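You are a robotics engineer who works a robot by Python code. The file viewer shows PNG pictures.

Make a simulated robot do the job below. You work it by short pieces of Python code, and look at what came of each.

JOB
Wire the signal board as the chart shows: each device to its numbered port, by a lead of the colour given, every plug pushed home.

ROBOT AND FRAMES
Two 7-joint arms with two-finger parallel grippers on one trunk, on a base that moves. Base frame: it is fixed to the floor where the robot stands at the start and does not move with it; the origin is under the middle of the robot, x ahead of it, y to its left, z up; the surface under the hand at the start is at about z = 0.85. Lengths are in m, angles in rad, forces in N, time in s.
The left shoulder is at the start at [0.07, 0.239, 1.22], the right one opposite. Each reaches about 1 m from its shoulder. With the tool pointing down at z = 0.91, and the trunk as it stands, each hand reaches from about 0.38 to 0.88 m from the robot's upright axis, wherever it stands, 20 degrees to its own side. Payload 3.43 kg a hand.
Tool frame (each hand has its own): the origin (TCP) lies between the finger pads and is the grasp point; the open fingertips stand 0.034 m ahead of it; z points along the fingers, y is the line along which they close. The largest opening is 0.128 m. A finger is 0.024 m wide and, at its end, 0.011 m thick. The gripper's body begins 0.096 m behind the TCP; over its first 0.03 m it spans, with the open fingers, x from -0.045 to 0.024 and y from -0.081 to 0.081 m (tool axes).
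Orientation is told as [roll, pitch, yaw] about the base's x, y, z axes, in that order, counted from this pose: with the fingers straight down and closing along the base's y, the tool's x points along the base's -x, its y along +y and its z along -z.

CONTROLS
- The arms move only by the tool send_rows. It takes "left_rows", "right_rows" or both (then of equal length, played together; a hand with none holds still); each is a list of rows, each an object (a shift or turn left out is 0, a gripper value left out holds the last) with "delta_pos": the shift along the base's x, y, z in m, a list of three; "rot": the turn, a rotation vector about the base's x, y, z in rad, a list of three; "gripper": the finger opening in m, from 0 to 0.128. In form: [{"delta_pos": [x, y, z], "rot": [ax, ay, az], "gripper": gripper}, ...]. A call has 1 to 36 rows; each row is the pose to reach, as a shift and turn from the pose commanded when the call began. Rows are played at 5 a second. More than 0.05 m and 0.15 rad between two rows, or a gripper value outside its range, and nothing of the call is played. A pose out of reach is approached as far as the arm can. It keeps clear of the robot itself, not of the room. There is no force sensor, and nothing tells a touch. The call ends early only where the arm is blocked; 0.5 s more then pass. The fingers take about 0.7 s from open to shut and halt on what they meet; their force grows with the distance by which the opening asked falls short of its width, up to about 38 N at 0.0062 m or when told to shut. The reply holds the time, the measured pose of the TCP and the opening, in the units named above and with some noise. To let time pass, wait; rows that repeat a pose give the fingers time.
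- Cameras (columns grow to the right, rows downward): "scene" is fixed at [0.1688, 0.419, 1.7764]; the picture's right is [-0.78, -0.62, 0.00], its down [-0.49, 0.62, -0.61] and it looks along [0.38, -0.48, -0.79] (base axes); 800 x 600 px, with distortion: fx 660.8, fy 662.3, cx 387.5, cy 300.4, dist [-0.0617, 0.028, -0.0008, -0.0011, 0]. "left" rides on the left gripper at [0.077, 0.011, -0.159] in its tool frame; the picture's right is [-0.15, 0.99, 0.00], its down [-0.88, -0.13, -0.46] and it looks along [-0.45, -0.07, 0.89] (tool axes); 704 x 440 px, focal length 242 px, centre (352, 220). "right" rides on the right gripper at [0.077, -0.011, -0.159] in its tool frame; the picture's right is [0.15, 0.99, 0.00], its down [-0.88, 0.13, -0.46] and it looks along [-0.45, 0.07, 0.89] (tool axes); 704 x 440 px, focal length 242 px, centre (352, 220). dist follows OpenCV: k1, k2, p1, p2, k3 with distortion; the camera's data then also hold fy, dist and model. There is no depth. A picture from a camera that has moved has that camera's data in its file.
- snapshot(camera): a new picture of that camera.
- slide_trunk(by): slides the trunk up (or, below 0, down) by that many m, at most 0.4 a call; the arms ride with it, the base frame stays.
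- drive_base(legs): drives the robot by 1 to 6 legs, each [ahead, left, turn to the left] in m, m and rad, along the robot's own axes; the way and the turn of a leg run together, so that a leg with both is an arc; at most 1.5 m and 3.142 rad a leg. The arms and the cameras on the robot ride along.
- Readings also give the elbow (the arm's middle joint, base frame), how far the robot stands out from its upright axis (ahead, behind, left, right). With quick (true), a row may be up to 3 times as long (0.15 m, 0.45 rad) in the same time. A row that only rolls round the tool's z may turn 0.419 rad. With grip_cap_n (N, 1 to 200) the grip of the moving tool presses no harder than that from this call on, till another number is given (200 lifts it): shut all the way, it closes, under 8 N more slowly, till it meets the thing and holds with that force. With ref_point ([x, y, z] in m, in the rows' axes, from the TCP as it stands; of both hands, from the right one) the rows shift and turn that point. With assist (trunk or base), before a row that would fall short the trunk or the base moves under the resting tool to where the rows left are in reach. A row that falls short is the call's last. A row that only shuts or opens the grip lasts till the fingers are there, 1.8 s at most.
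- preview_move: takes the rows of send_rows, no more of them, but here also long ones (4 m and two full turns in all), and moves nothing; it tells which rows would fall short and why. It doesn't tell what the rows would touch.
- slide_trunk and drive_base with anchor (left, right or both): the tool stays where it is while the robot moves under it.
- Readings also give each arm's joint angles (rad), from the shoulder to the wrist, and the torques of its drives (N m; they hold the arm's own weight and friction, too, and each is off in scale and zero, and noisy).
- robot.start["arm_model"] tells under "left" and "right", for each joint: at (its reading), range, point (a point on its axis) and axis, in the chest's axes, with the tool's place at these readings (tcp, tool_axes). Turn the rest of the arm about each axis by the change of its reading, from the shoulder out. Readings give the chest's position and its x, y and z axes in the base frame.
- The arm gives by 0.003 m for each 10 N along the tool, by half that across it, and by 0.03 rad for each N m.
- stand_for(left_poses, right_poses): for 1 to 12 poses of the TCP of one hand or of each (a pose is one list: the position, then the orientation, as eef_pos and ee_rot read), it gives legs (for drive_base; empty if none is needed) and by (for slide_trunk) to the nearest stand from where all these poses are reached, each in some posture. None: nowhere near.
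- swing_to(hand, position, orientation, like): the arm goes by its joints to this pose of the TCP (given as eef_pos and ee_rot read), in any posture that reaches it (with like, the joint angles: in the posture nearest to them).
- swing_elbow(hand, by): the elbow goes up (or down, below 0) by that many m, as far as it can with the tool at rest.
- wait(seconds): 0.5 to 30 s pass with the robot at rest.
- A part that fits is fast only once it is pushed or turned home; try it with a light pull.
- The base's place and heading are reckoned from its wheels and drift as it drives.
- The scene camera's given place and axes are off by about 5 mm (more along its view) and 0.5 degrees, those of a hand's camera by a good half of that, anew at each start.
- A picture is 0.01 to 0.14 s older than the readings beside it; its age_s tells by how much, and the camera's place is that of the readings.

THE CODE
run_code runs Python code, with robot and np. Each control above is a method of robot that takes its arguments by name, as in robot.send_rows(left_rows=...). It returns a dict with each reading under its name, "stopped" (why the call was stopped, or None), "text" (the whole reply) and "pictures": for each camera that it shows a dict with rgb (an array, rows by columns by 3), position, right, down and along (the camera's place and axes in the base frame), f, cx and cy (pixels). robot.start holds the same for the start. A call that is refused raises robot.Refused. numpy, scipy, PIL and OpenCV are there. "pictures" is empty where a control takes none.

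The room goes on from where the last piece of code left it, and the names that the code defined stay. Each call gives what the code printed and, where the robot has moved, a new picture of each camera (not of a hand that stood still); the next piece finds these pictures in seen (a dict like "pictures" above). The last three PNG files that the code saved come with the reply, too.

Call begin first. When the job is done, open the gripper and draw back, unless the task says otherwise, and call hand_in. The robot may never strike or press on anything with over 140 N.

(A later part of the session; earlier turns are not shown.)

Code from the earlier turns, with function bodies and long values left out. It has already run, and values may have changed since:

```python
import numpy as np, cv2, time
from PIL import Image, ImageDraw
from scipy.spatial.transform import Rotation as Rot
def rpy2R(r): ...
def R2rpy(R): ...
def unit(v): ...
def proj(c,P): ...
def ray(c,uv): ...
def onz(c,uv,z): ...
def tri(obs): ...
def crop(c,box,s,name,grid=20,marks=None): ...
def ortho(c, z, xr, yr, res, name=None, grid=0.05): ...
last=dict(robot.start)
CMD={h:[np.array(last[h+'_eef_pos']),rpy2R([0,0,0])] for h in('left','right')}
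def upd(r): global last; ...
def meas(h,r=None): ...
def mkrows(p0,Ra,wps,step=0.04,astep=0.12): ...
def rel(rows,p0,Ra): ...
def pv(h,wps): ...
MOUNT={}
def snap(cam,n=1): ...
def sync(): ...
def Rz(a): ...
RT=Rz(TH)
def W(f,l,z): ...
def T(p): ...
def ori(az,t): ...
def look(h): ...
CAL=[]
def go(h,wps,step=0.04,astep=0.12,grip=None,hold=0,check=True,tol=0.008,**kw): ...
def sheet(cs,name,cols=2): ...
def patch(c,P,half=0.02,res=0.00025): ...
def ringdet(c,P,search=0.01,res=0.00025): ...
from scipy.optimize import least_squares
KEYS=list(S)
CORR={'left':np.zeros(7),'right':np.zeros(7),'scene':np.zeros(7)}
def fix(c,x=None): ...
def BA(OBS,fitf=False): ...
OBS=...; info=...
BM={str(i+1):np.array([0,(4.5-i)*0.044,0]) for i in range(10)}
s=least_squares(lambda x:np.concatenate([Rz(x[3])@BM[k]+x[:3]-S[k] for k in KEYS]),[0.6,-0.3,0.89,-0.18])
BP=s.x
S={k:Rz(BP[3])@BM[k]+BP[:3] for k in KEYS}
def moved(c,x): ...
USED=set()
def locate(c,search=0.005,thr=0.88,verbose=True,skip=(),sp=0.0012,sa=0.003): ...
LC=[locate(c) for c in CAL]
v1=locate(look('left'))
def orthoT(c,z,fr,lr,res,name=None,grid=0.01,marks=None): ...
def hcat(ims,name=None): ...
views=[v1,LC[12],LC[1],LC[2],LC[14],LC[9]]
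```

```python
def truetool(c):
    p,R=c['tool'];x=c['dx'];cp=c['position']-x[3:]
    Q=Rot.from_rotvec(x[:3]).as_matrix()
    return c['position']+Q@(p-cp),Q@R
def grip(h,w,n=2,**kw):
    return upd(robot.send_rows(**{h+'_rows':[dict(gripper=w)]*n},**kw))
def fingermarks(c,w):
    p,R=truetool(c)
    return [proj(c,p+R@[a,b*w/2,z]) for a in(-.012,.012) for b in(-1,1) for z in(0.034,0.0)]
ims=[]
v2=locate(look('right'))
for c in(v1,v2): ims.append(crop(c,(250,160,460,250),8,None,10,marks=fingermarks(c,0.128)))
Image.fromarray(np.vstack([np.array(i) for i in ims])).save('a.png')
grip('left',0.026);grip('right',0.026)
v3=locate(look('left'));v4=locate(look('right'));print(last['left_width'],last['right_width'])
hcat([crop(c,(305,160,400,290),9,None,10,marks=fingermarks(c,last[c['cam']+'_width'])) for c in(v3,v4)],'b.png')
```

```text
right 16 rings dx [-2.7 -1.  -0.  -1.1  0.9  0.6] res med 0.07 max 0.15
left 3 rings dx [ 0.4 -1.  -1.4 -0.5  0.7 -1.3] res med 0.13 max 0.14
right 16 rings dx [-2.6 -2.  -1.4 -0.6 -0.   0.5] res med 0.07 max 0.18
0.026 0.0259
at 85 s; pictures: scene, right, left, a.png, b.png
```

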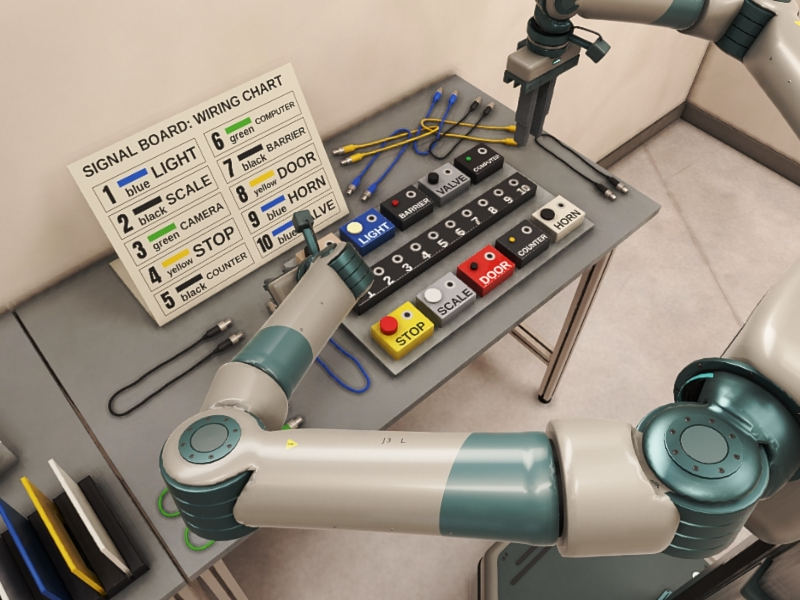

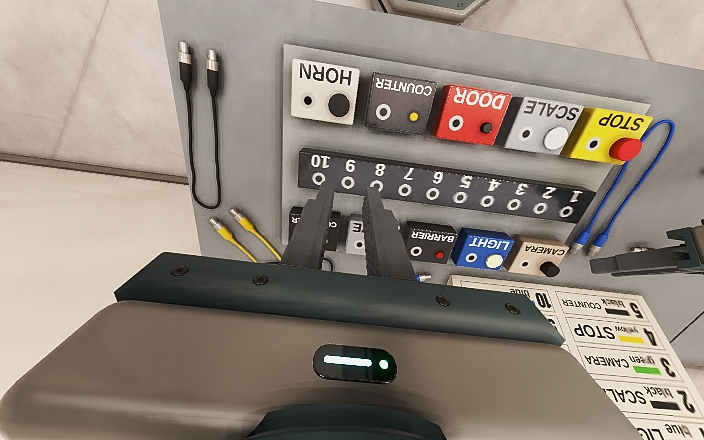

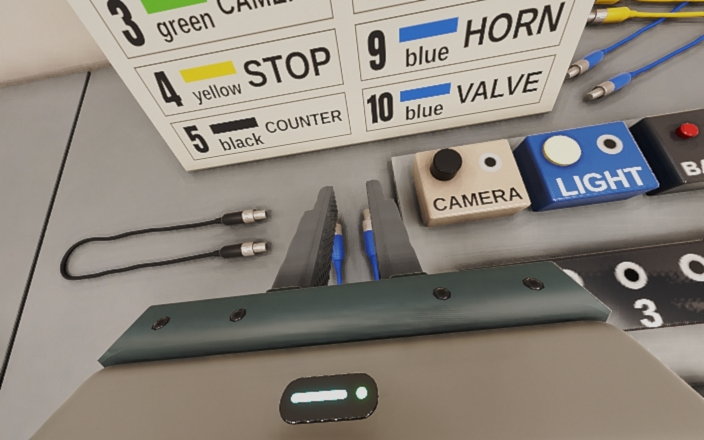

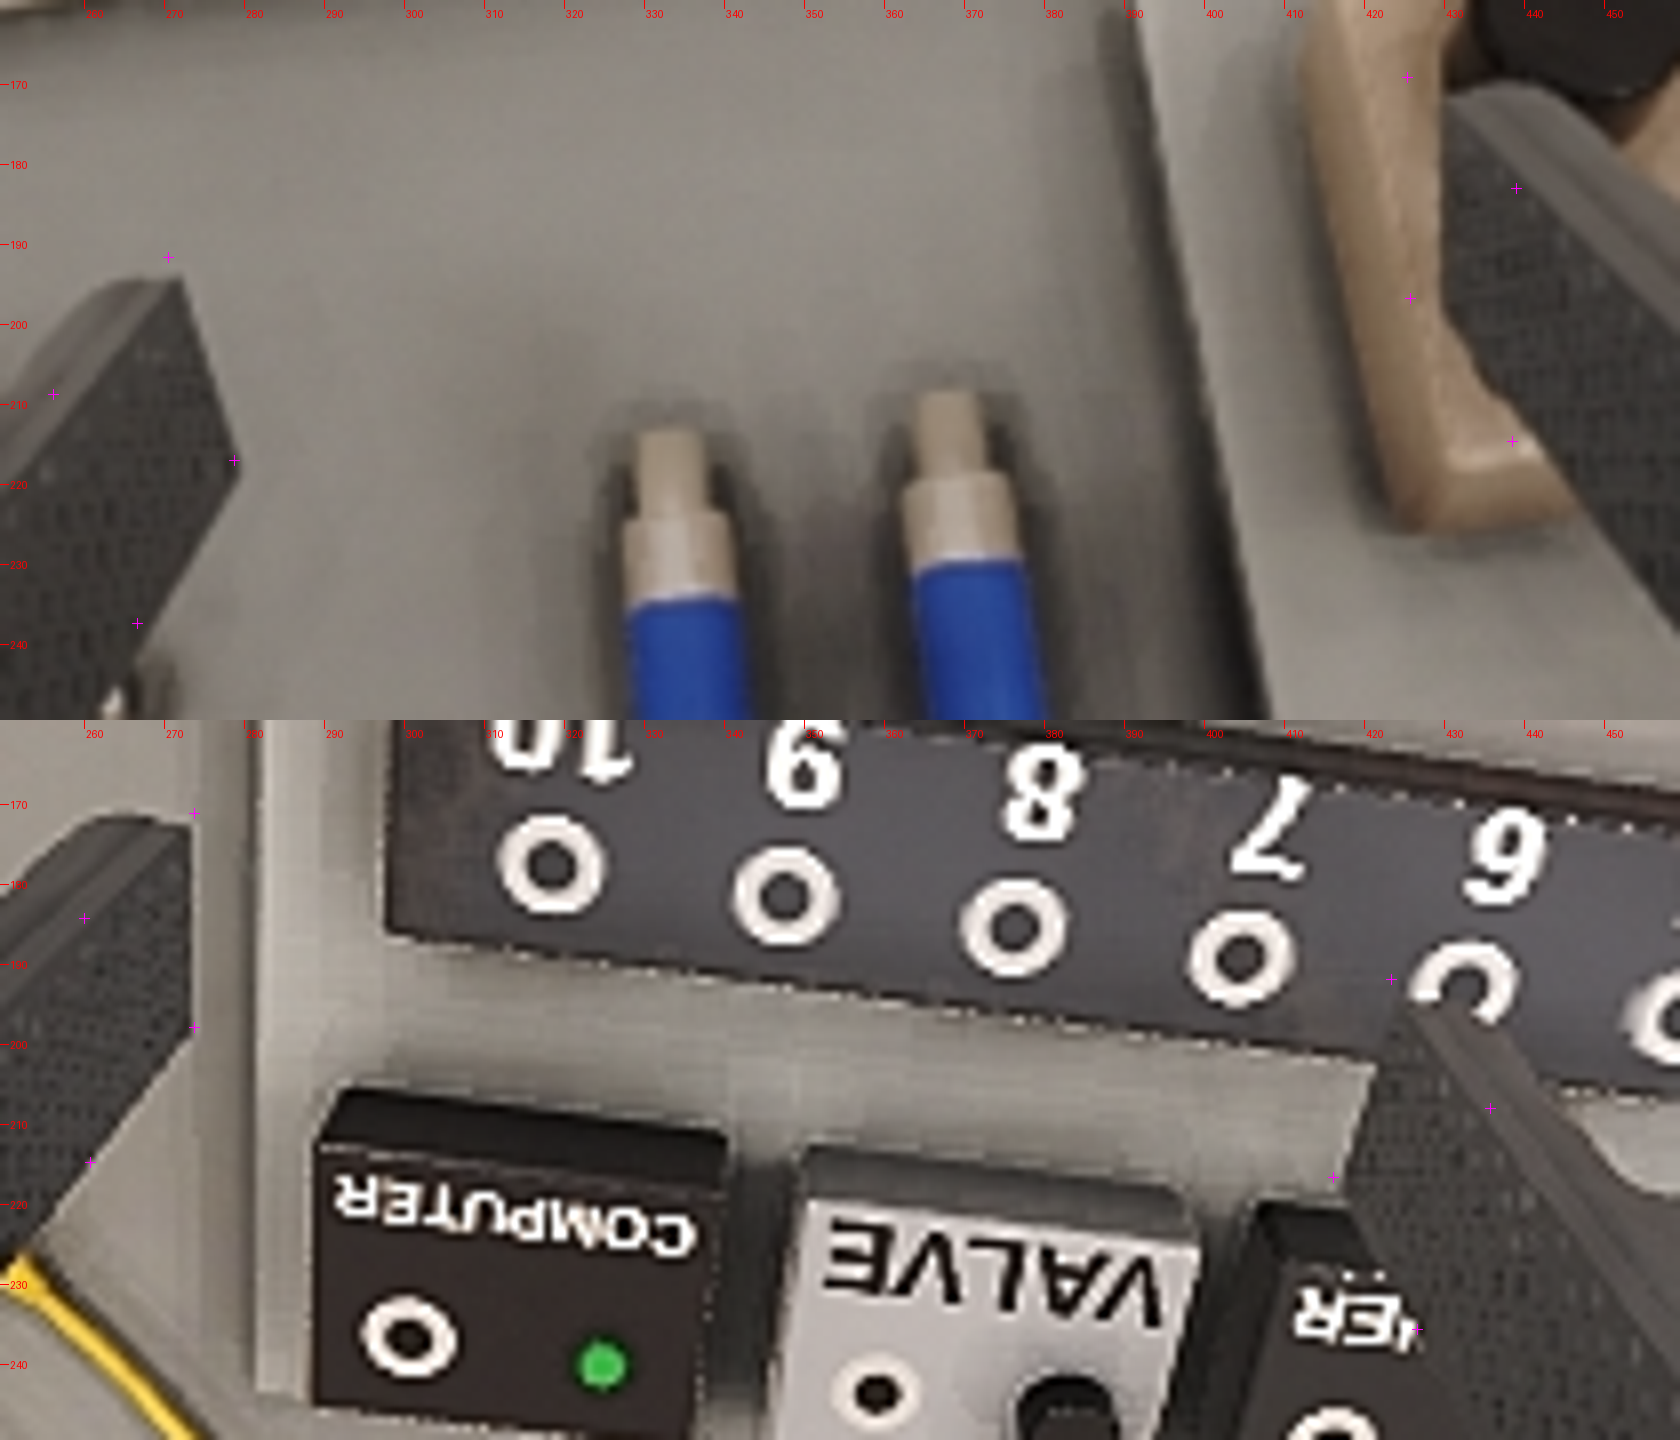

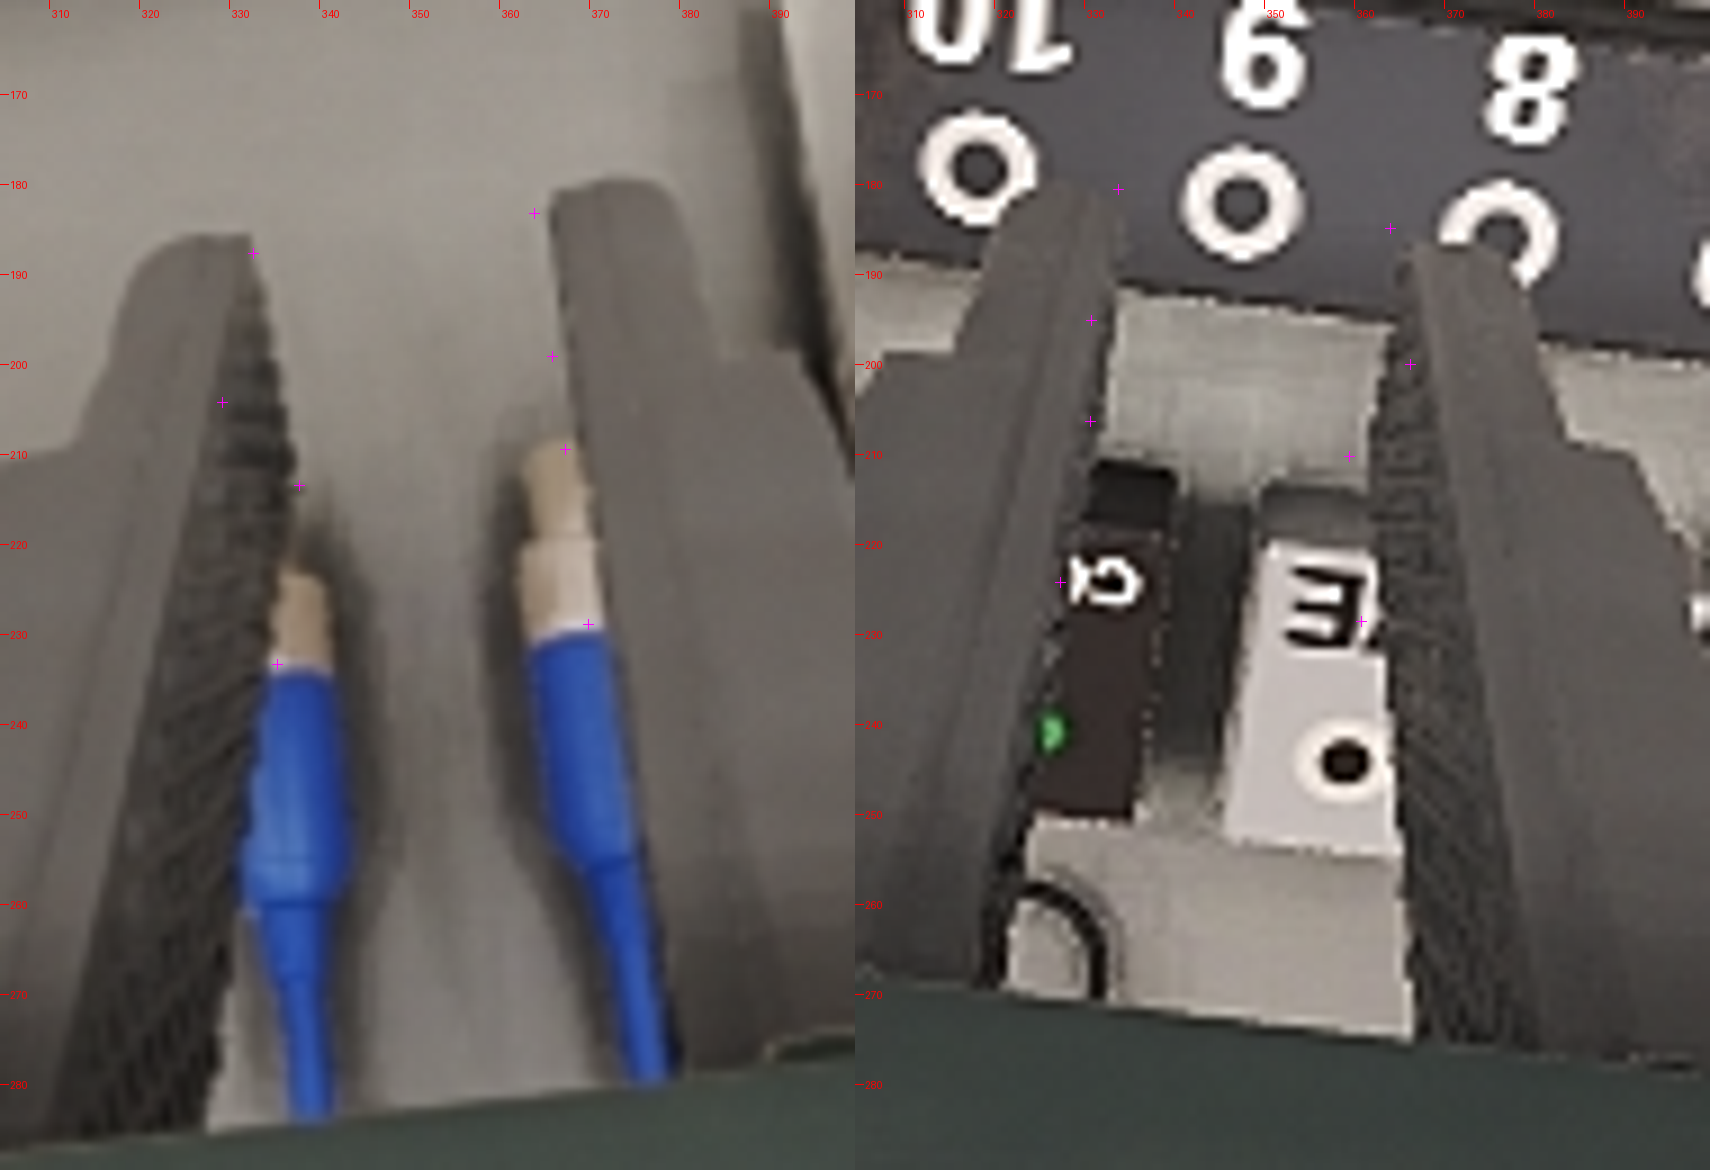

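```python
def mount(c):
    raw=c.get('raw',c);p,R=c['tool'];A=np.stack([raw['right'],raw['down'],raw['along']],1)
    return R.T@(raw['position']-p),R.T@A
for h in('left','right'):
    ms=[mount(c) for c in CAL+[v1,v2,v3,v4] if c['cam']==h]
    Rm=Rot.from_matrix([m[1] for m in ms]).mean()
    print(h,np.mean([m[0] for m in ms],0),Rm.as_matrix().T)
    for m in ms: print(np.round(m[0]*1000,1),np.round((Rot.from_matrix(m[1])*Rm.inv()).as_rotvec()*1000,1))
print(np.array([R2rpy(c['tool'][1]) for c in CAL]))
```

```text
left [ 0.0771  0.0114 -0.1587] [[-0.1465  0.9892 -0.0009]
 [-0.8806 -0.1308 -0.4555]
 [-0.4507 -0.066   0.8902]]
[  77.7   12.4 -159. ] [ 1.5 -1.3  2.3]
[  77.1   10.4 -158.9] [ 0.7 -0.2  0.5]
[  76.6   10.5 -158. ] [-0.   0.3 -0.9]
[  77.3   11.5 -160.3] [-0.4 -0.8 -2.4]
[  76.6   10.2 -159.2] [ 0.2  0.2 -0.8]
[  78.7   11.4 -159.1] [ 1.1 -0.1 -0.8]
[  77.6   11.8 -157.7] [ 1.  -1.  -1.3]
[  77.2   11.4 -158. ] [-0.3 -0.3  1.6]
[  77.4   11.9 -158.4] [-0.6  0.6  1. ]
[  76.3   12.7 -158.2] [-0.3  1.9  0.6]
[  77.3   11.2 -158. ] [-0.1 -0.3 -0.4]
[  75.9   11.1 -158.7] [-1.2  0.6 -0.9]
[  76.4   10.5 -159.7] [-0.5  0.1  1.2]
[  74.8   12.7 -158.8] [-0.6  0.   0.3]
[  78.9   11.8 -158.8] [-0.5  0.5 -0.2]
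right [ 0.0775 -0.0116 -0.1588] [[ 0.1465  0.9892 -0.0008]
 [-0.8808  0.1301 -0.4554]
 [-0.4503  0.0674  0.8903]]
[  77.   -11.4 -159.6] [-0.6  3.7  1.8]
[  77.2  -11.8 -159.1] [-0.7  0.6 -0.7]
[  79.2  -11.8 -157.8] [ 0.3 -0.6 -0.2]
[  78.7  -11.9 -160. ] [ 1.   1.1 -0.6]
[  77.2  -11.5 -159.3] [-0.4  1.6  0.2]
[  77.5  -10.  -160. ] [ 1.4 -2.   1.6]
[  78.6  -10.5 -157.9] [-1.2 -1.2 -1.2]
[  78.2  -11.8 -157.8] [-0.3  0.6 -1.2]
[  77.9  -11.9 -159.9] [ 1.4 -0.3  1.1]
[  77.3  -13.  -158.5] [-1.8  1.4 -1.5]
[  76.6  -12.6 -158.4] [-0.8  0.1 -2. ]
[  77.9  -13.  -159.5] [ 2.8 -2.4 -1.8]
[  76.3  -11.2 -158. ] [ 0.1 -1.1  2.4]
[  76.2  -11.2 -158.1] [-0.3 -0.7  2.8]
[  77.2  -10.6 -158.1] [-0.8 -0.9 -0.7]
[[ 0.001  0.003 -0.183]
 [ 0.001  0.003 -0.185]
 [-0.002 -0.262 -0.192]
 [ 0.002 -0.694 -0.192]
 [ 0.    -0.612 -0.802]
 [ 0.004 -0.532 -1.366]
 [ 0.007 -0.172 -0.017]
 [ 0.002 -0.174  0.598]
 [ 0.003  0.262  1.382]
 [ 0.002  0.784  1.38 ]
 [-0.004  0.787  2.161]
 [ 0.     0.787  2.949]
 [ 0.     0.787  2.949]
 [-0.001 -0.001 -0.184]
 [-0.002  0.002 -0.186]
 [-0.002  0.002 -0.186]
 [-0.001 -0.257 -0.189]
 [ 0.001 -0.697 -0.191]
 [-0.002 -0.609  0.425]
 [-0.003 -0.518  0.948]
 [-0.001 -0.17  -0.36 ]
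 [-0.001 -0.176 -0.974]
 [-0.006  0.263 -1.762]
 [-0.005  0.783 -1.757]
 [ 0.     0.787 -2.544]
 [ 0.    -0.001 -0.189]]
at 85 s; pictures: none, as the robot has not moved
```

```python
FREE=[locate(c,verbose=False,sp=0.01,sa=0.03) for c in CAL]
def A_(c): return np.stack([c['right'],c['down'],c['along']],1)
for h in('left','right'):
    vs=[c for c in FREE if c['cam']==h and len(c['ob'])>=10]
    ms=[(c['tool'][1].T@(c['position']-c['tool'][0]),c['tool'][1].T@A_(c)) for c in vs]
    Rm=Rot.from_matrix([m[1] for m in ms]).mean();pm=np.mean([m[0] for m in ms],0)
    print(h,'mount',pm)
    # disagreement at the fingertip, base frame
    tip=np.array([0,0,0.034]);tc=Rm.as_matrix().T@(tip-pm)
    e1=[];e2=[]
    for c in vs:
        true=c['position']+A_(c)@tc
        a=c['tool'][0]+c['tool'][1]@tip;f=fix(c);b=f['position']+A_(f)@tc
        e1.append(T(true-a)*1000);e2.append(T(true-b)*1000)
        print(np.round(e1[-1],1),np.round(e2[-1],1))
    print('tool',np.mean(e1,0),np.std(e1,0),'cam',np.mean(e2,0),np.std(e2,0))
```

```text
left mount [ 0.0749  0.0128 -0.156 ]
[-0.1  0.5  0.6] [ 0.6 -0.1  0.2]
[-0.2 -1.7 -0.1] [ 0.1 -0.6 -0.3]
[-0.5 -0.2 -0.7] [-0.8  0.6 -0.2]
[-0.8  0.2  0.5] [ 0.5 -0.2 -0.6]
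[-0.6 -0.7  0.1] [ 0.2  0.2 -0.4]
[-1.2  1.2 -0.6] [-0.4 -0.5 -0. ]
[-0.5  0.  -0.8] [ 0.1 -0.2  0.1]
[-0.4  0.5  0.1] [-0.2  0.7  0.8]
[-0.5  0.7 -0.1] [ 0.   1.6 -0.1]
[-1.4  0.3 -0.7] [-0.1  0.6 -0.2]
[-0.3  0.2 -0.8] [-1.   0.6 -0.7]
[-0.9 -0.1 -0.9] [-0.2 -0.1 -0.3]
tool [-0.6189  0.0754 -0.2909] [0.3854 0.6915 0.512 ] cam [-0.1096  0.2288 -0.1623] [0.4506 0.5889 0.3833]
right mount [ 0.0781 -0.0081 -0.1644]
[-0.2 -0.3  0.1] [-1.1 -0.2  0.4]
[-1.1  0.   0.2] [-0.3  0.3  1.7]
[-0.8  0.2  0.3] [ 0.   0.7 -0. ]
[-0.8  0.   0.6] [-1.5 -0.   0.4]
[0.3 0.7 0.7] [ 0.5 -0.5 -0.5]
[-0.9  0.8 -0.3] [ 0.1 -0.3  1. ]
[0.  0.1 0. ] [-0.1  0.3  1.7]
[-0.1  0.2 -0.1] [ 0.1  0.9 -0.6]
[-0.4  0.  -0.3] [0.7 0.4 0.8]
[-0.4  0.4 -0.5] [0.4 0.8 1.3]
[-1.1  0.7 -0.3] [ 0.7 -0.1  0. ]
[ 0.8  0.5 -0.5] [-1.4  0.3  0.9]
tool [-0.3828  0.2693 -0.0047] [0.5514 0.3265 0.3811] cam [-0.1531  0.2161  0.5892] [0.7336 0.4294 0.7542]
at 85 s; pictures: none, as the robot has not moved
```

```python
FP={'left':[((.012,-.0639,.034),(272.1,193.9)),((-.012,-.0639,.034),(279.75,218.75)),((.012,.0639,.034),(429.9,171.4)),((-.012,.0639,.034),(429.9,198.9)),((.012,-.013,.034),(332.3,185.7)),((-.012,-.013,.034),(337.6,212.8)),((.012,.013,.034),(365.8,180.6))],
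'right':[((.012,-.064,.034),(273.25,173)),((-.012,-.064,.034),(273.75,199.25)),((.012,.064,.034),(425.1,194.5)),((-.012,.064,.034),(417.4,218.9)),((.012,-.013,.034),(333.4,180.6)),((.012,.013,.034),(366.4,186.7)),((-.012,.013,.034),(361.5,212.3))]}
def mkcam(p,A,base=None):
    d=dict(base) if base else dict(f=242.,cx=352.,cy=220.)
    d['position']=p;d['right'],d['down'],d['along']=A.T;return d
for h in('left','right'):
    vs=[c for c in FREE if c['cam']==h and len(c['ob'])>=10]
    ms=[(c['tool'][1].T@(c['position']-c['tool'][0]),c['tool'][1].T@A_(c)) for c in vs]
    Rm=Rot.from_matrix([m[1] for m in ms]).mean().as_matrix();pm=np.mean([m[0] for m in ms],0)
    P=np.array([a for a,b in FP[h]]);U=np.array([b for a,b in FP[h]])
    f=lambda x:np.r_[(proj(mkcam(pm+x[3:],Rot.from_rotvec(x[:3]).as_matrix()@Rm),P)-U).ravel()/0.7,x[:3]/0.0015,x[3:]/0.0005]
    print(h,(f(np.zeros(6))[:-6]*0.7).reshape(-1,2).T)
    s=least_squares(f,np.zeros(6),x_scale=0.001);print(s.x*1000,(s.fun[:-6]*0.7).reshape(-1,2).T)
    MOUNT[h]=(pm+s.x[3:],Rot.from_rotvec(s.x[:3]).as_matrix()@Rm)
def toolcam(h,base=None): return mkcam(MOUNT[h][0],MOUNT[h][1],base)
def truetool(c):
    pm,Rm=MOUNT[c['cam']];R=A_(c)@Rm.T
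    return c['position']-R@pm,R
def locate(c,search=0.005,thr=0.88,verbose=True,skip=(),sp=0.0007,sa=0.002):
    c=fix(c);ob=[]
    if c['cam']!='scene' and 'tool' in c:
        pm,Rm=MOUNT[c['cam']];p,R=c['tool']
        A=Rot.from_matrix([R@Rm,A_(c)]).mean().as_matrix()
        c=mkcam(0.6*(p+R@pm)+0.4*c['position'],A,c)
    for k,P in S.items():
        if k in USED or k in skip or np.linalg.norm(P-c['position'])>0.55: continue
        d=ringdet(c,P,search)
        if d and d[1]>thr: ob.append((k,d[0]))
    c['ob']=ob;c['dx']=np.zeros(6)
    if not ob:
        if verbose: print('no rings')
        return c
    for it in range(3):
        P=np.array([S[k] for k,_ in ob]);U=np.array([u for _,u in ob])
        f=lambda x:np.r_[(np.atleast_2d(proj(moved(c,x),P))-U).ravel()/0.15,x[:3]/sa,x[3:]/sp]
        s=least_squares(f,np.zeros(6),loss='soft_l1',f_scale=2,x_scale=0.001)
        e=np.linalg.norm(s.fun[:-6].reshape(-1,2),axis=1)*0.15
        if e.max()<0.45 or len(ob)<3: break
        ob=[o for o,ee in zip(ob,e) if ee<e.max()]
    d=moved(c,s.x);d['dx']=s.x;d['ob']=ob
    if verbose: print(c['cam'],len(ob),'rings dx',np.round(s.x*1000,1),'res med %.2f max %.2f'%(np.median(e),e.max()))
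    return d
ZT=0.8513;ZP=0.8583
def pickpose(tipfl,az,tp,back=0.036,zc=ZT+0.0007):
    R=ori(az+180,-tp);a=np.radians(az)
    C=W(tipfl[0]-back*np.cos(a),tipfl[1]-back*np.sin(a),zc)
    return C-R@[-0.012,0,0.034],R
pp,Rp=pickpose((0.7445,0.1364),0.2,45)
print(T(pp))
go('left',[(pp+[0,0,0.022],Rp)])
c=locate(look('left'));p,R=truetool(c);print('err',T(p-pp-[0,0,0.022])*1000,Rot.from_matrix(R@Rp.T).as_rotvec())
orthoT(c,ZP,(0.66,0.78),(0.08,0.19),0.0002,'a.png')
```

```text
left [[ 0.8917  1.3391 -2.6862 -2.4568  0.4491  0.28   -1.6909]
 [-0.2358  0.1387 -0.0068  0.0116 -0.6653 -1.6632 -0.0939]]
[ 0.5324  0.4173 -0.0427 -0.2184 -0.3555  1.1679] [[ 0.9625  1.445  -1.6906 -1.5111  0.8577  0.6936 -1.0947]
 [ 0.0322  0.5314  0.1749  0.3477 -0.4277 -1.2899  0.1261]]
right [[ 1.1692  0.6183 -2.5173 -2.0708  1.5221 -1.3945 -1.0175]
 [ 0.1308  0.2111 -0.4113 -0.5111  1.089  -0.7556 -1.2757]]
[ 0.6958  0.129   0.0969 -0.3325 -0.2059  1.0242] [[ 1.2536  0.6998 -1.7025 -1.3281  1.8974 -0.8708 -0.5389]
 [ 0.1772  0.3804 -0.2437 -0.2308  1.1839 -0.6362 -1.0395]]
[0.6929 0.1362 0.8845]
left 4 rings dx [-1.7 -2.4 -2.5 -0.3  0.7 -0.3] res med 0.11 max 0.15
err [-0.0224  2.9177  0.402 ] [-0.0037  0.0017 -0.0027]
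at 87 s; pictures: scene, left, a.png
```

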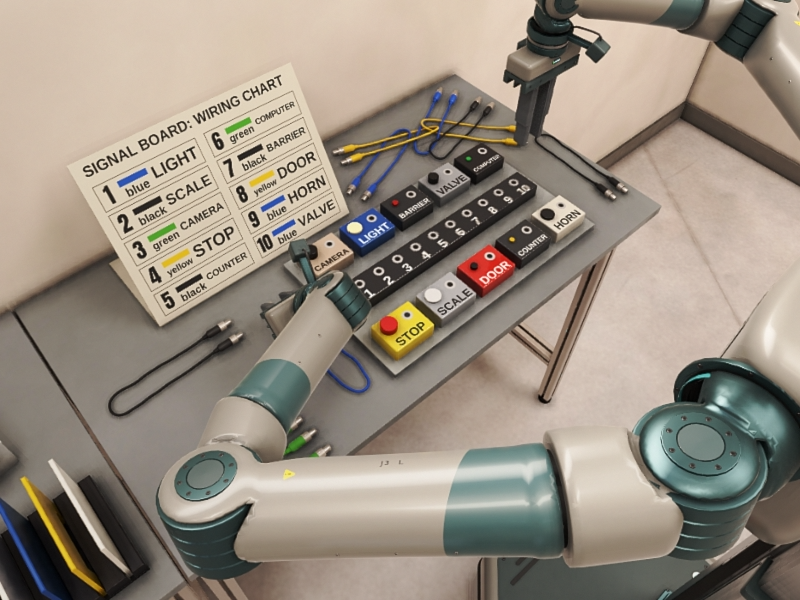

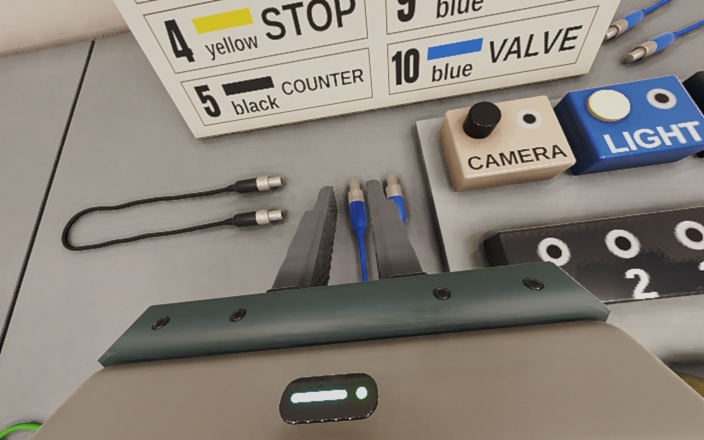

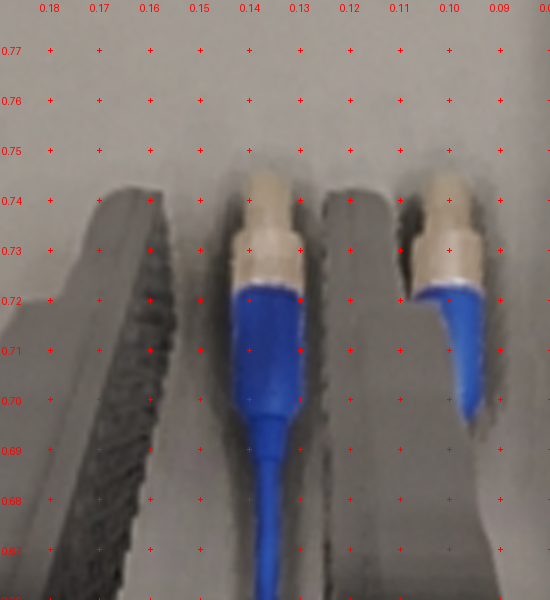

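```python
for h in('left','right'):
    vs=[c for c in FREE if c['cam']==h and len(c['ob'])>=10]
    ms=[(c['tool'][1].T@(c['position']-c['tool'][0]),c['tool'][1].T@A_(c)) for c in vs]
    Rm=Rot.from_matrix([m[1] for m in ms]).mean().as_matrix();pm=np.mean([m[0] for m in ms],0)
    P=np.array([a for a,b in FP[h]]);U=np.array([b for a,b in FP[h]])
    f=lambda x:np.r_[(proj(mkcam(pm+x[3:6],Rot.from_rotvec(x[:3]).as_matrix()@Rm),P+np.sign(P)*[0,x[6],0])-U).ravel()/0.6,x[:3]/0.0015,x[3:6]/0.0005]
    s=least_squares(f,np.zeros(7),x_scale=0.001);print(s.x*1000,(s.fun[:-6]*0.6).reshape(-1,2).T)
    MOUNT[h]=(pm+s.x[3:6],Rot.from_rotvec(s.x[:3]).as_matrix()@Rm)
def see(h,resync=True,**kw):
    c=locate(look(h),**kw)
    if resync: CMD[h]=list(truetool(c))
    return c
c=see('left')
go('left',[(pp+[0,0,0.015],Rp),(pp+[0,0,0.003],Rp)],step=0.01)
c=see('left');print('err',T(CMD['left'][0]-pp)*1000)
go('left',[(pp,Rp)],step=0.01)
c=see('left',False);print('err',T(truetool(c)[0]-pp)*1000,T(c['tool'][0]-pp)*1000)
orthoT(c,ZP,(0.66,0.78),(0.08,0.19),0.0002,'a.png')
```

```text
[ 0.7006  0.4607  0.0538  0.1318 -0.3716  0.3058  1.2147] [[ 0.0578  0.5497 -0.3774 -0.2657 -0.3743 -0.4966  0.4611]
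 [ 0.2513  0.618   0.0721  0.1386 -0.1624 -1.1649 -0.0107]]
[ 0.6679  0.1601 -0.0928  0.008  -0.1697  0.17    1.2842] [[-0.0725 -0.5645 -0.7078 -0.3532  0.3496  0.4217  0.7057]
 [ 0.0499  0.1575 -0.0187 -0.1275  1.0347 -0.3781 -0.9096]]
left 4 rings dx [-1.3 -2.6 -2.6 -0.1  0.6 -0.7] res med 0.11 max 0.17
left 4 rings dx [-0.9 -1.9 -0.1  0.1  0.1 -1.1] res med 0.10 max 0.12
err [-0.5118 -0.831   2.5476]
left 3 rings dx [ 1.1 -1.8 -0.8  0.2  0.3 -0.7] res med 0.06 max 0.06
err [0.6085 0.0076 0.4836] [-0.2055 -0.4649  0.7731]
at 90 s; pictures: scene, left, a.png
```

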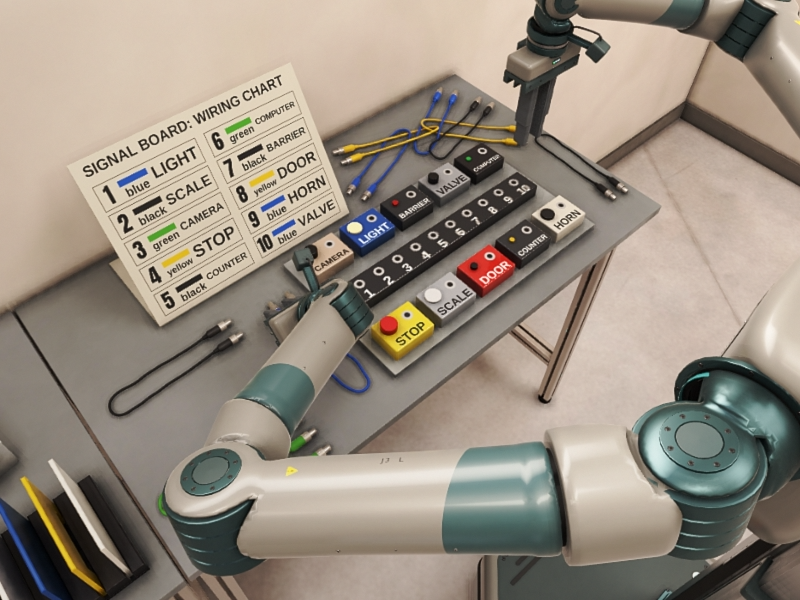

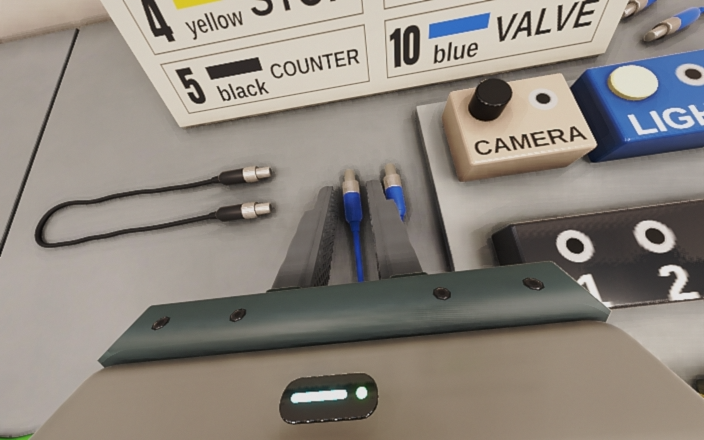

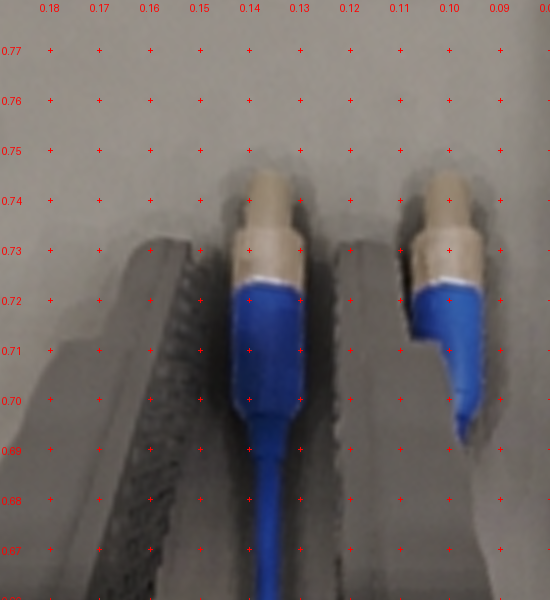

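```python
go('left',[(pp-[0,0,0.0008],Rp)])
grip('left',0.0,3);print(last['left_width'])
g0=see('left',False);p,R=truetool(g0);print(T(p-pp)*1000)
go('left',[(pp+[0,0,0.04],Rp)],step=0.01)
g1=see('left');print(last['left_width'])
hcat([crop(c,(315,150,390,260),10,None,10) for c in(g0,g1)],'a.png')
orthoT(g0,ZP,(0.66,0.78),(0.08,0.19),0.0002,'b.png')
```

```text
0.0123
left 4 rings dx [-2.6 -0.9 -3.5 -0.   1.3 -1.3] res med 0.30 max 0.39
[ 1.0208 -0.0303 -0.3378]
left 4 rings dx [-1.3 -1.2 -1.3 -0.1  0.3 -0.3] res med 0.09 max 0.09
0.0123
at 94 s; pictures: scene, left, a.png, b.png
```

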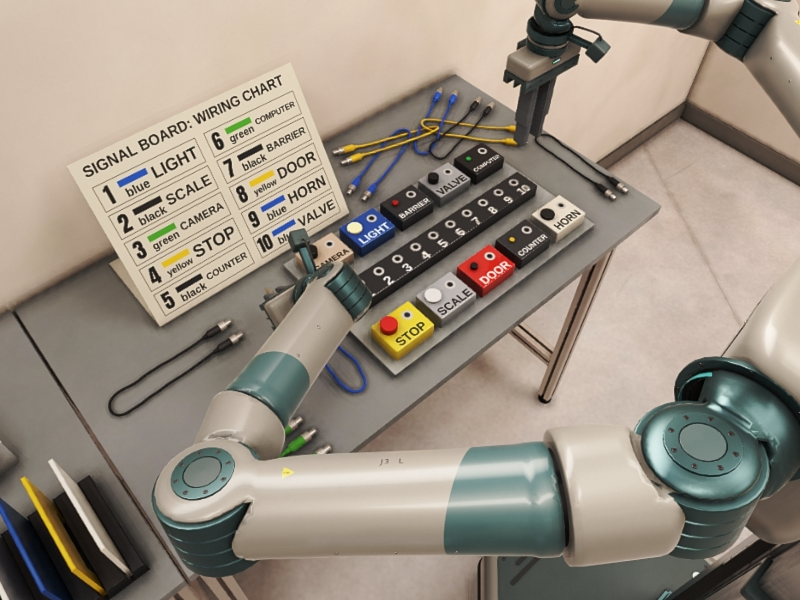

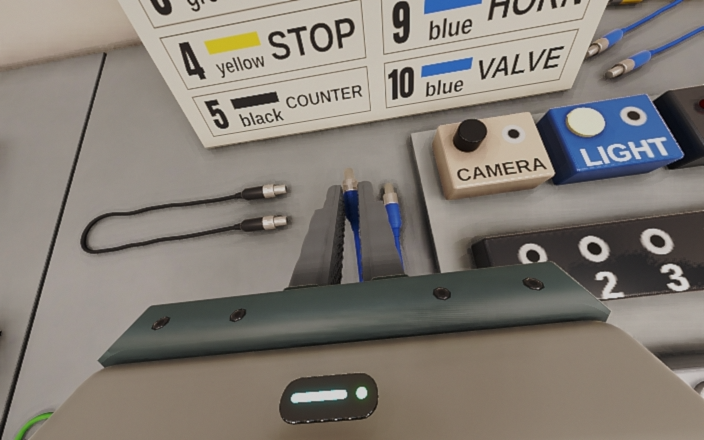

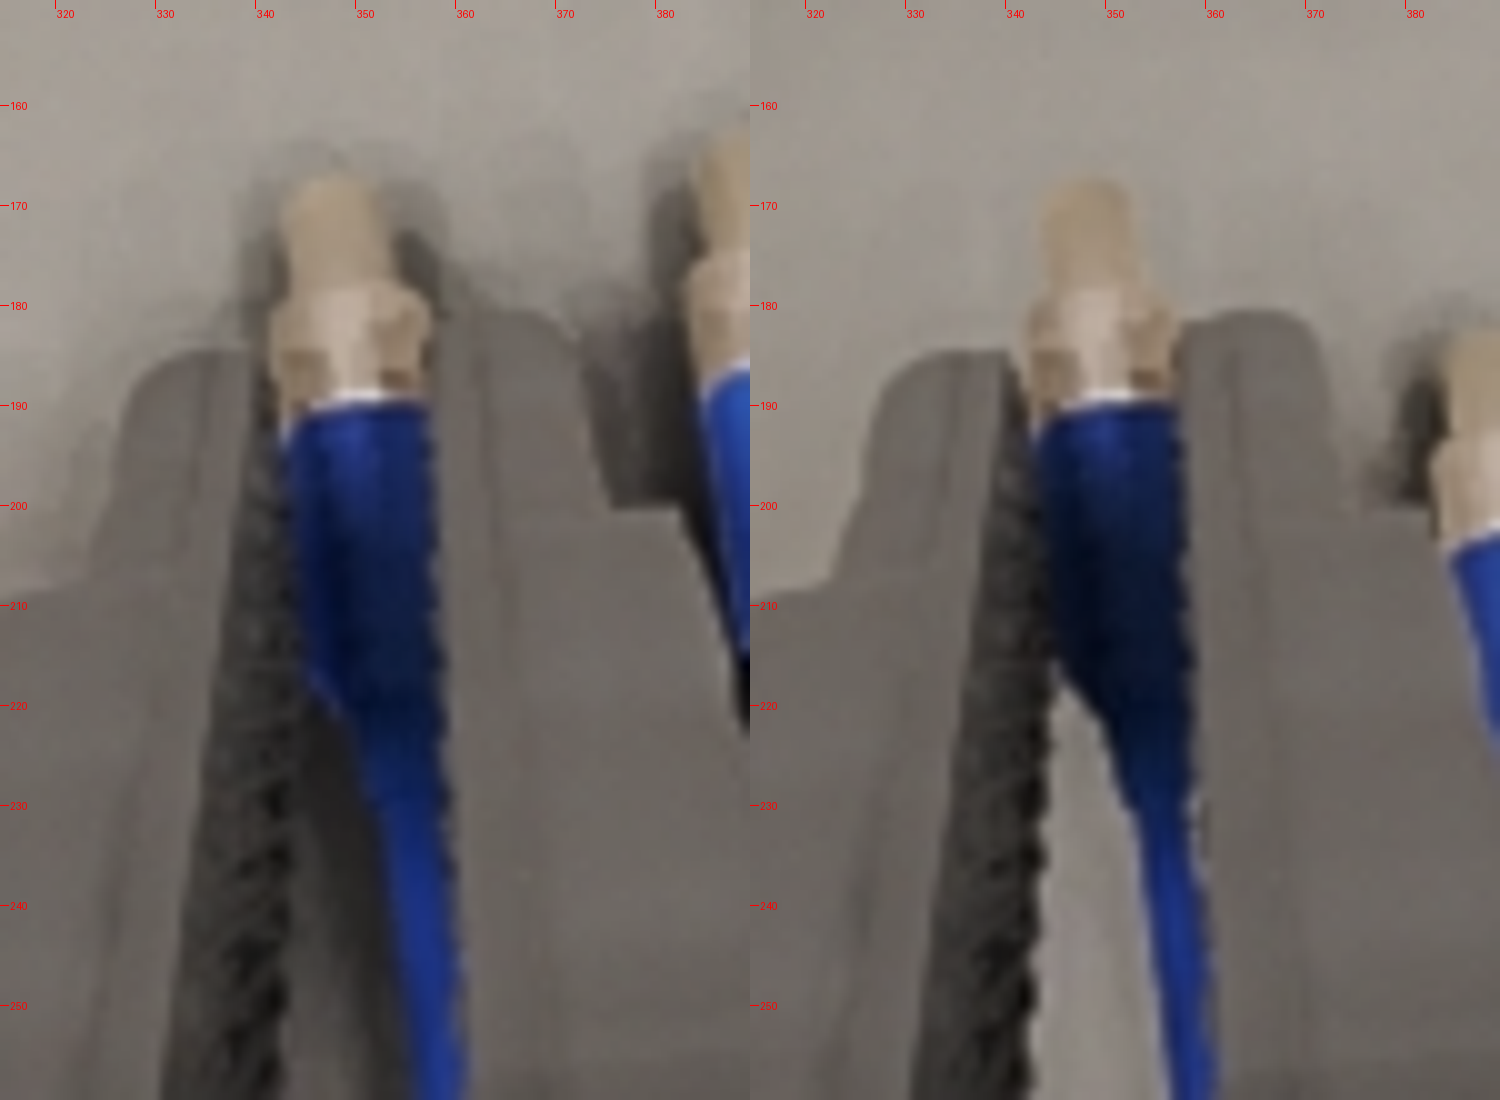

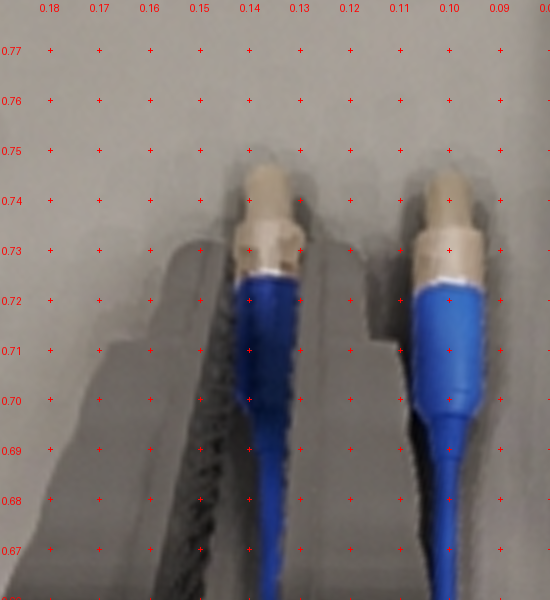

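```python
go('right',[(W(0.6,-0.25,1.05),ori(45,25)),(W(0.6,-0.15,1.02),ori(80,55))])
go('left',[(W(0.66,0.15,1.0),Rp),(W(0.63,0.15,1.08),Rp)],step=0.02)
c=see('right');print(last['left_joint angles'],last['right_joint angles'])
Image.fromarray(c['rgb'][::-1,::-1]).resize((1408,880),Image.BICUBIC).save('a.png')
```

```text
right 9 rings dx [ 1.2 -0.9 -0.5 -0.6  0.3 -0.1] res med 0.05 max 0.10
[1.602, 1.061, -1.581, 2.264, -2.307, 1.319, 1.309] [1.161, 0.679, -1.234, 1.911, 1.557, -0.808, -0.325]
at 101 s; pictures: scene, right, left, a.png
```

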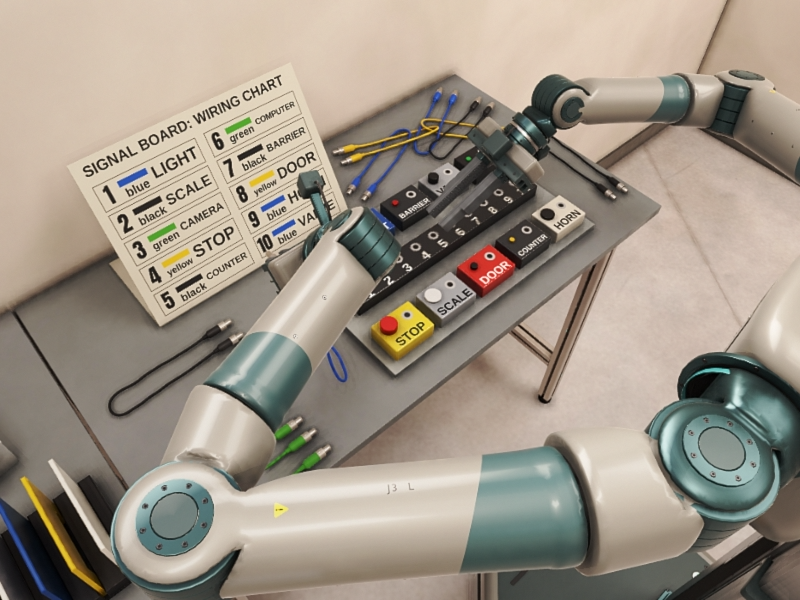

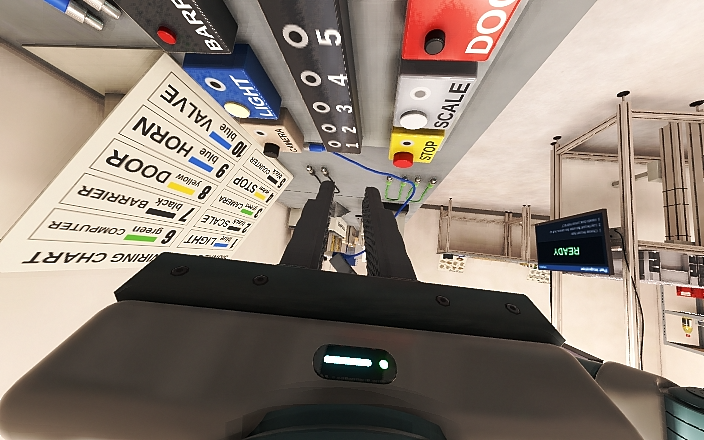

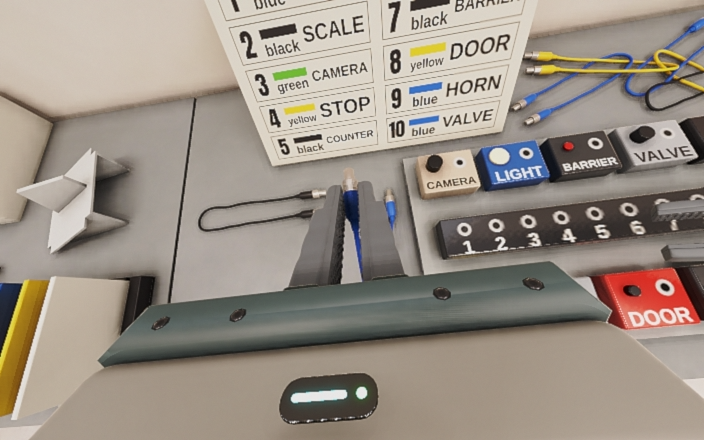

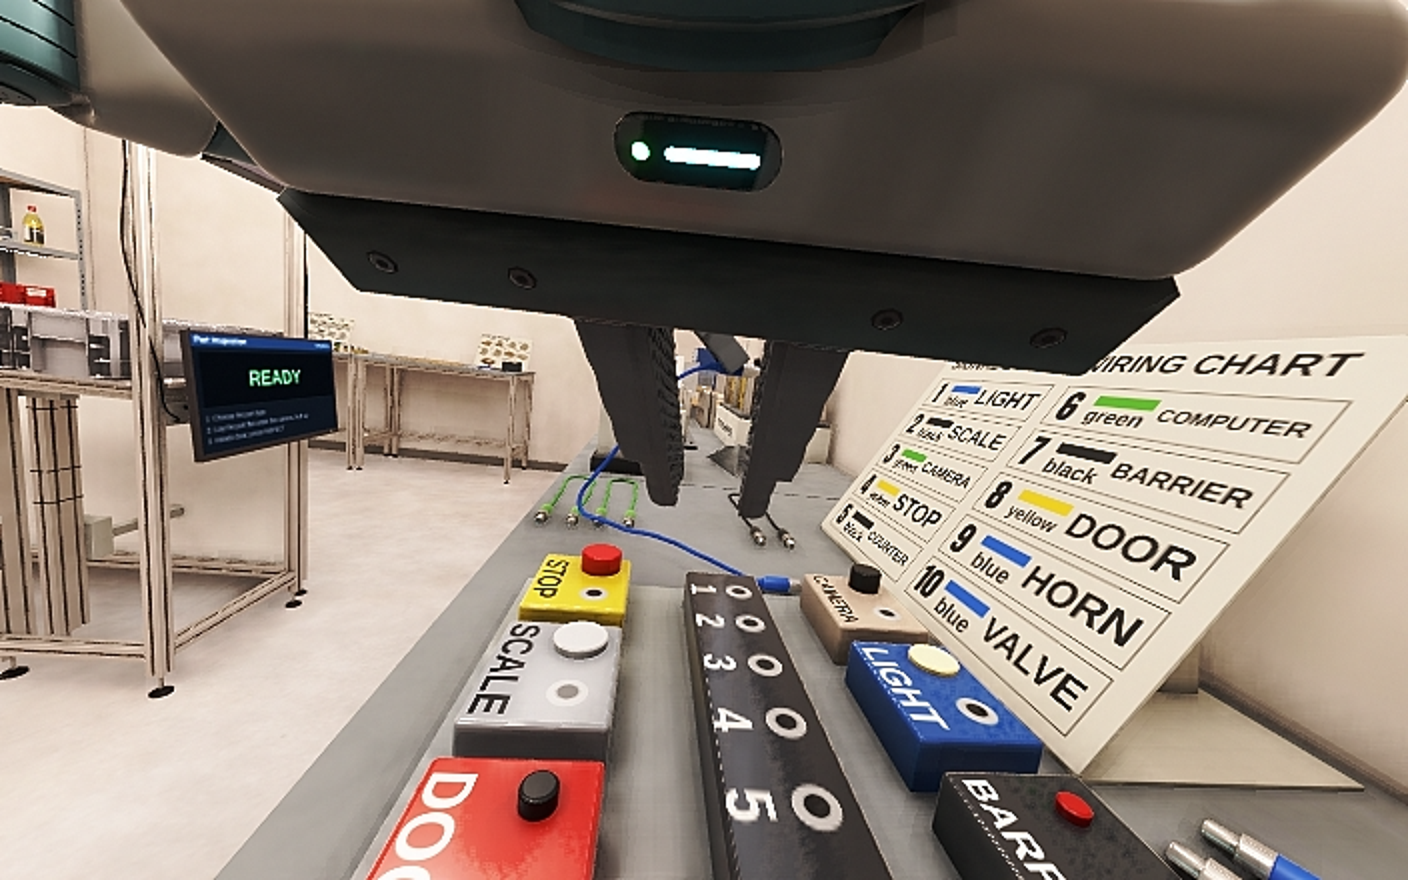

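```python
grip('right',0.128)
go('right',[(W(0.6,-0.17,1.08),ori(80,70))])
def rollz(R,a): return R@Rz(a)
def upv(c,s=1):
    im=c['rgb'][::-1,::-1] if c['down'][2]>0 else c['rgb']
    return Image.fromarray(np.ascontiguousarray(im)).resize((int(704*s),int(440*s)),Image.BICUBIC)
ims=[upv(look('right'))]
R1=CMD['left'][1]
for k in(1,2,3):
    go('left',[(W(0.63,0.16,1.08),rollz(Rp,np.pi*k/3))],astep=0.1)
    print(last['left_joint angles']);ims.append(upv(look('right')))
Image.fromarray(np.vstack([np.hstack(ims[:2]),np.hstack(ims[2:])])).save('a.png')
```

```text
[1.712, 1.084, -1.724, 2.26, -2.309, 1.244, 0.281]
[1.869, 1.066, -1.937, 2.257, -2.318, 1.157, -0.695]
[2.03, 1.026, -2.142, 2.253, -2.314, 1.075, -1.669]
at 115 s; pictures: scene, right, left, a.png
```

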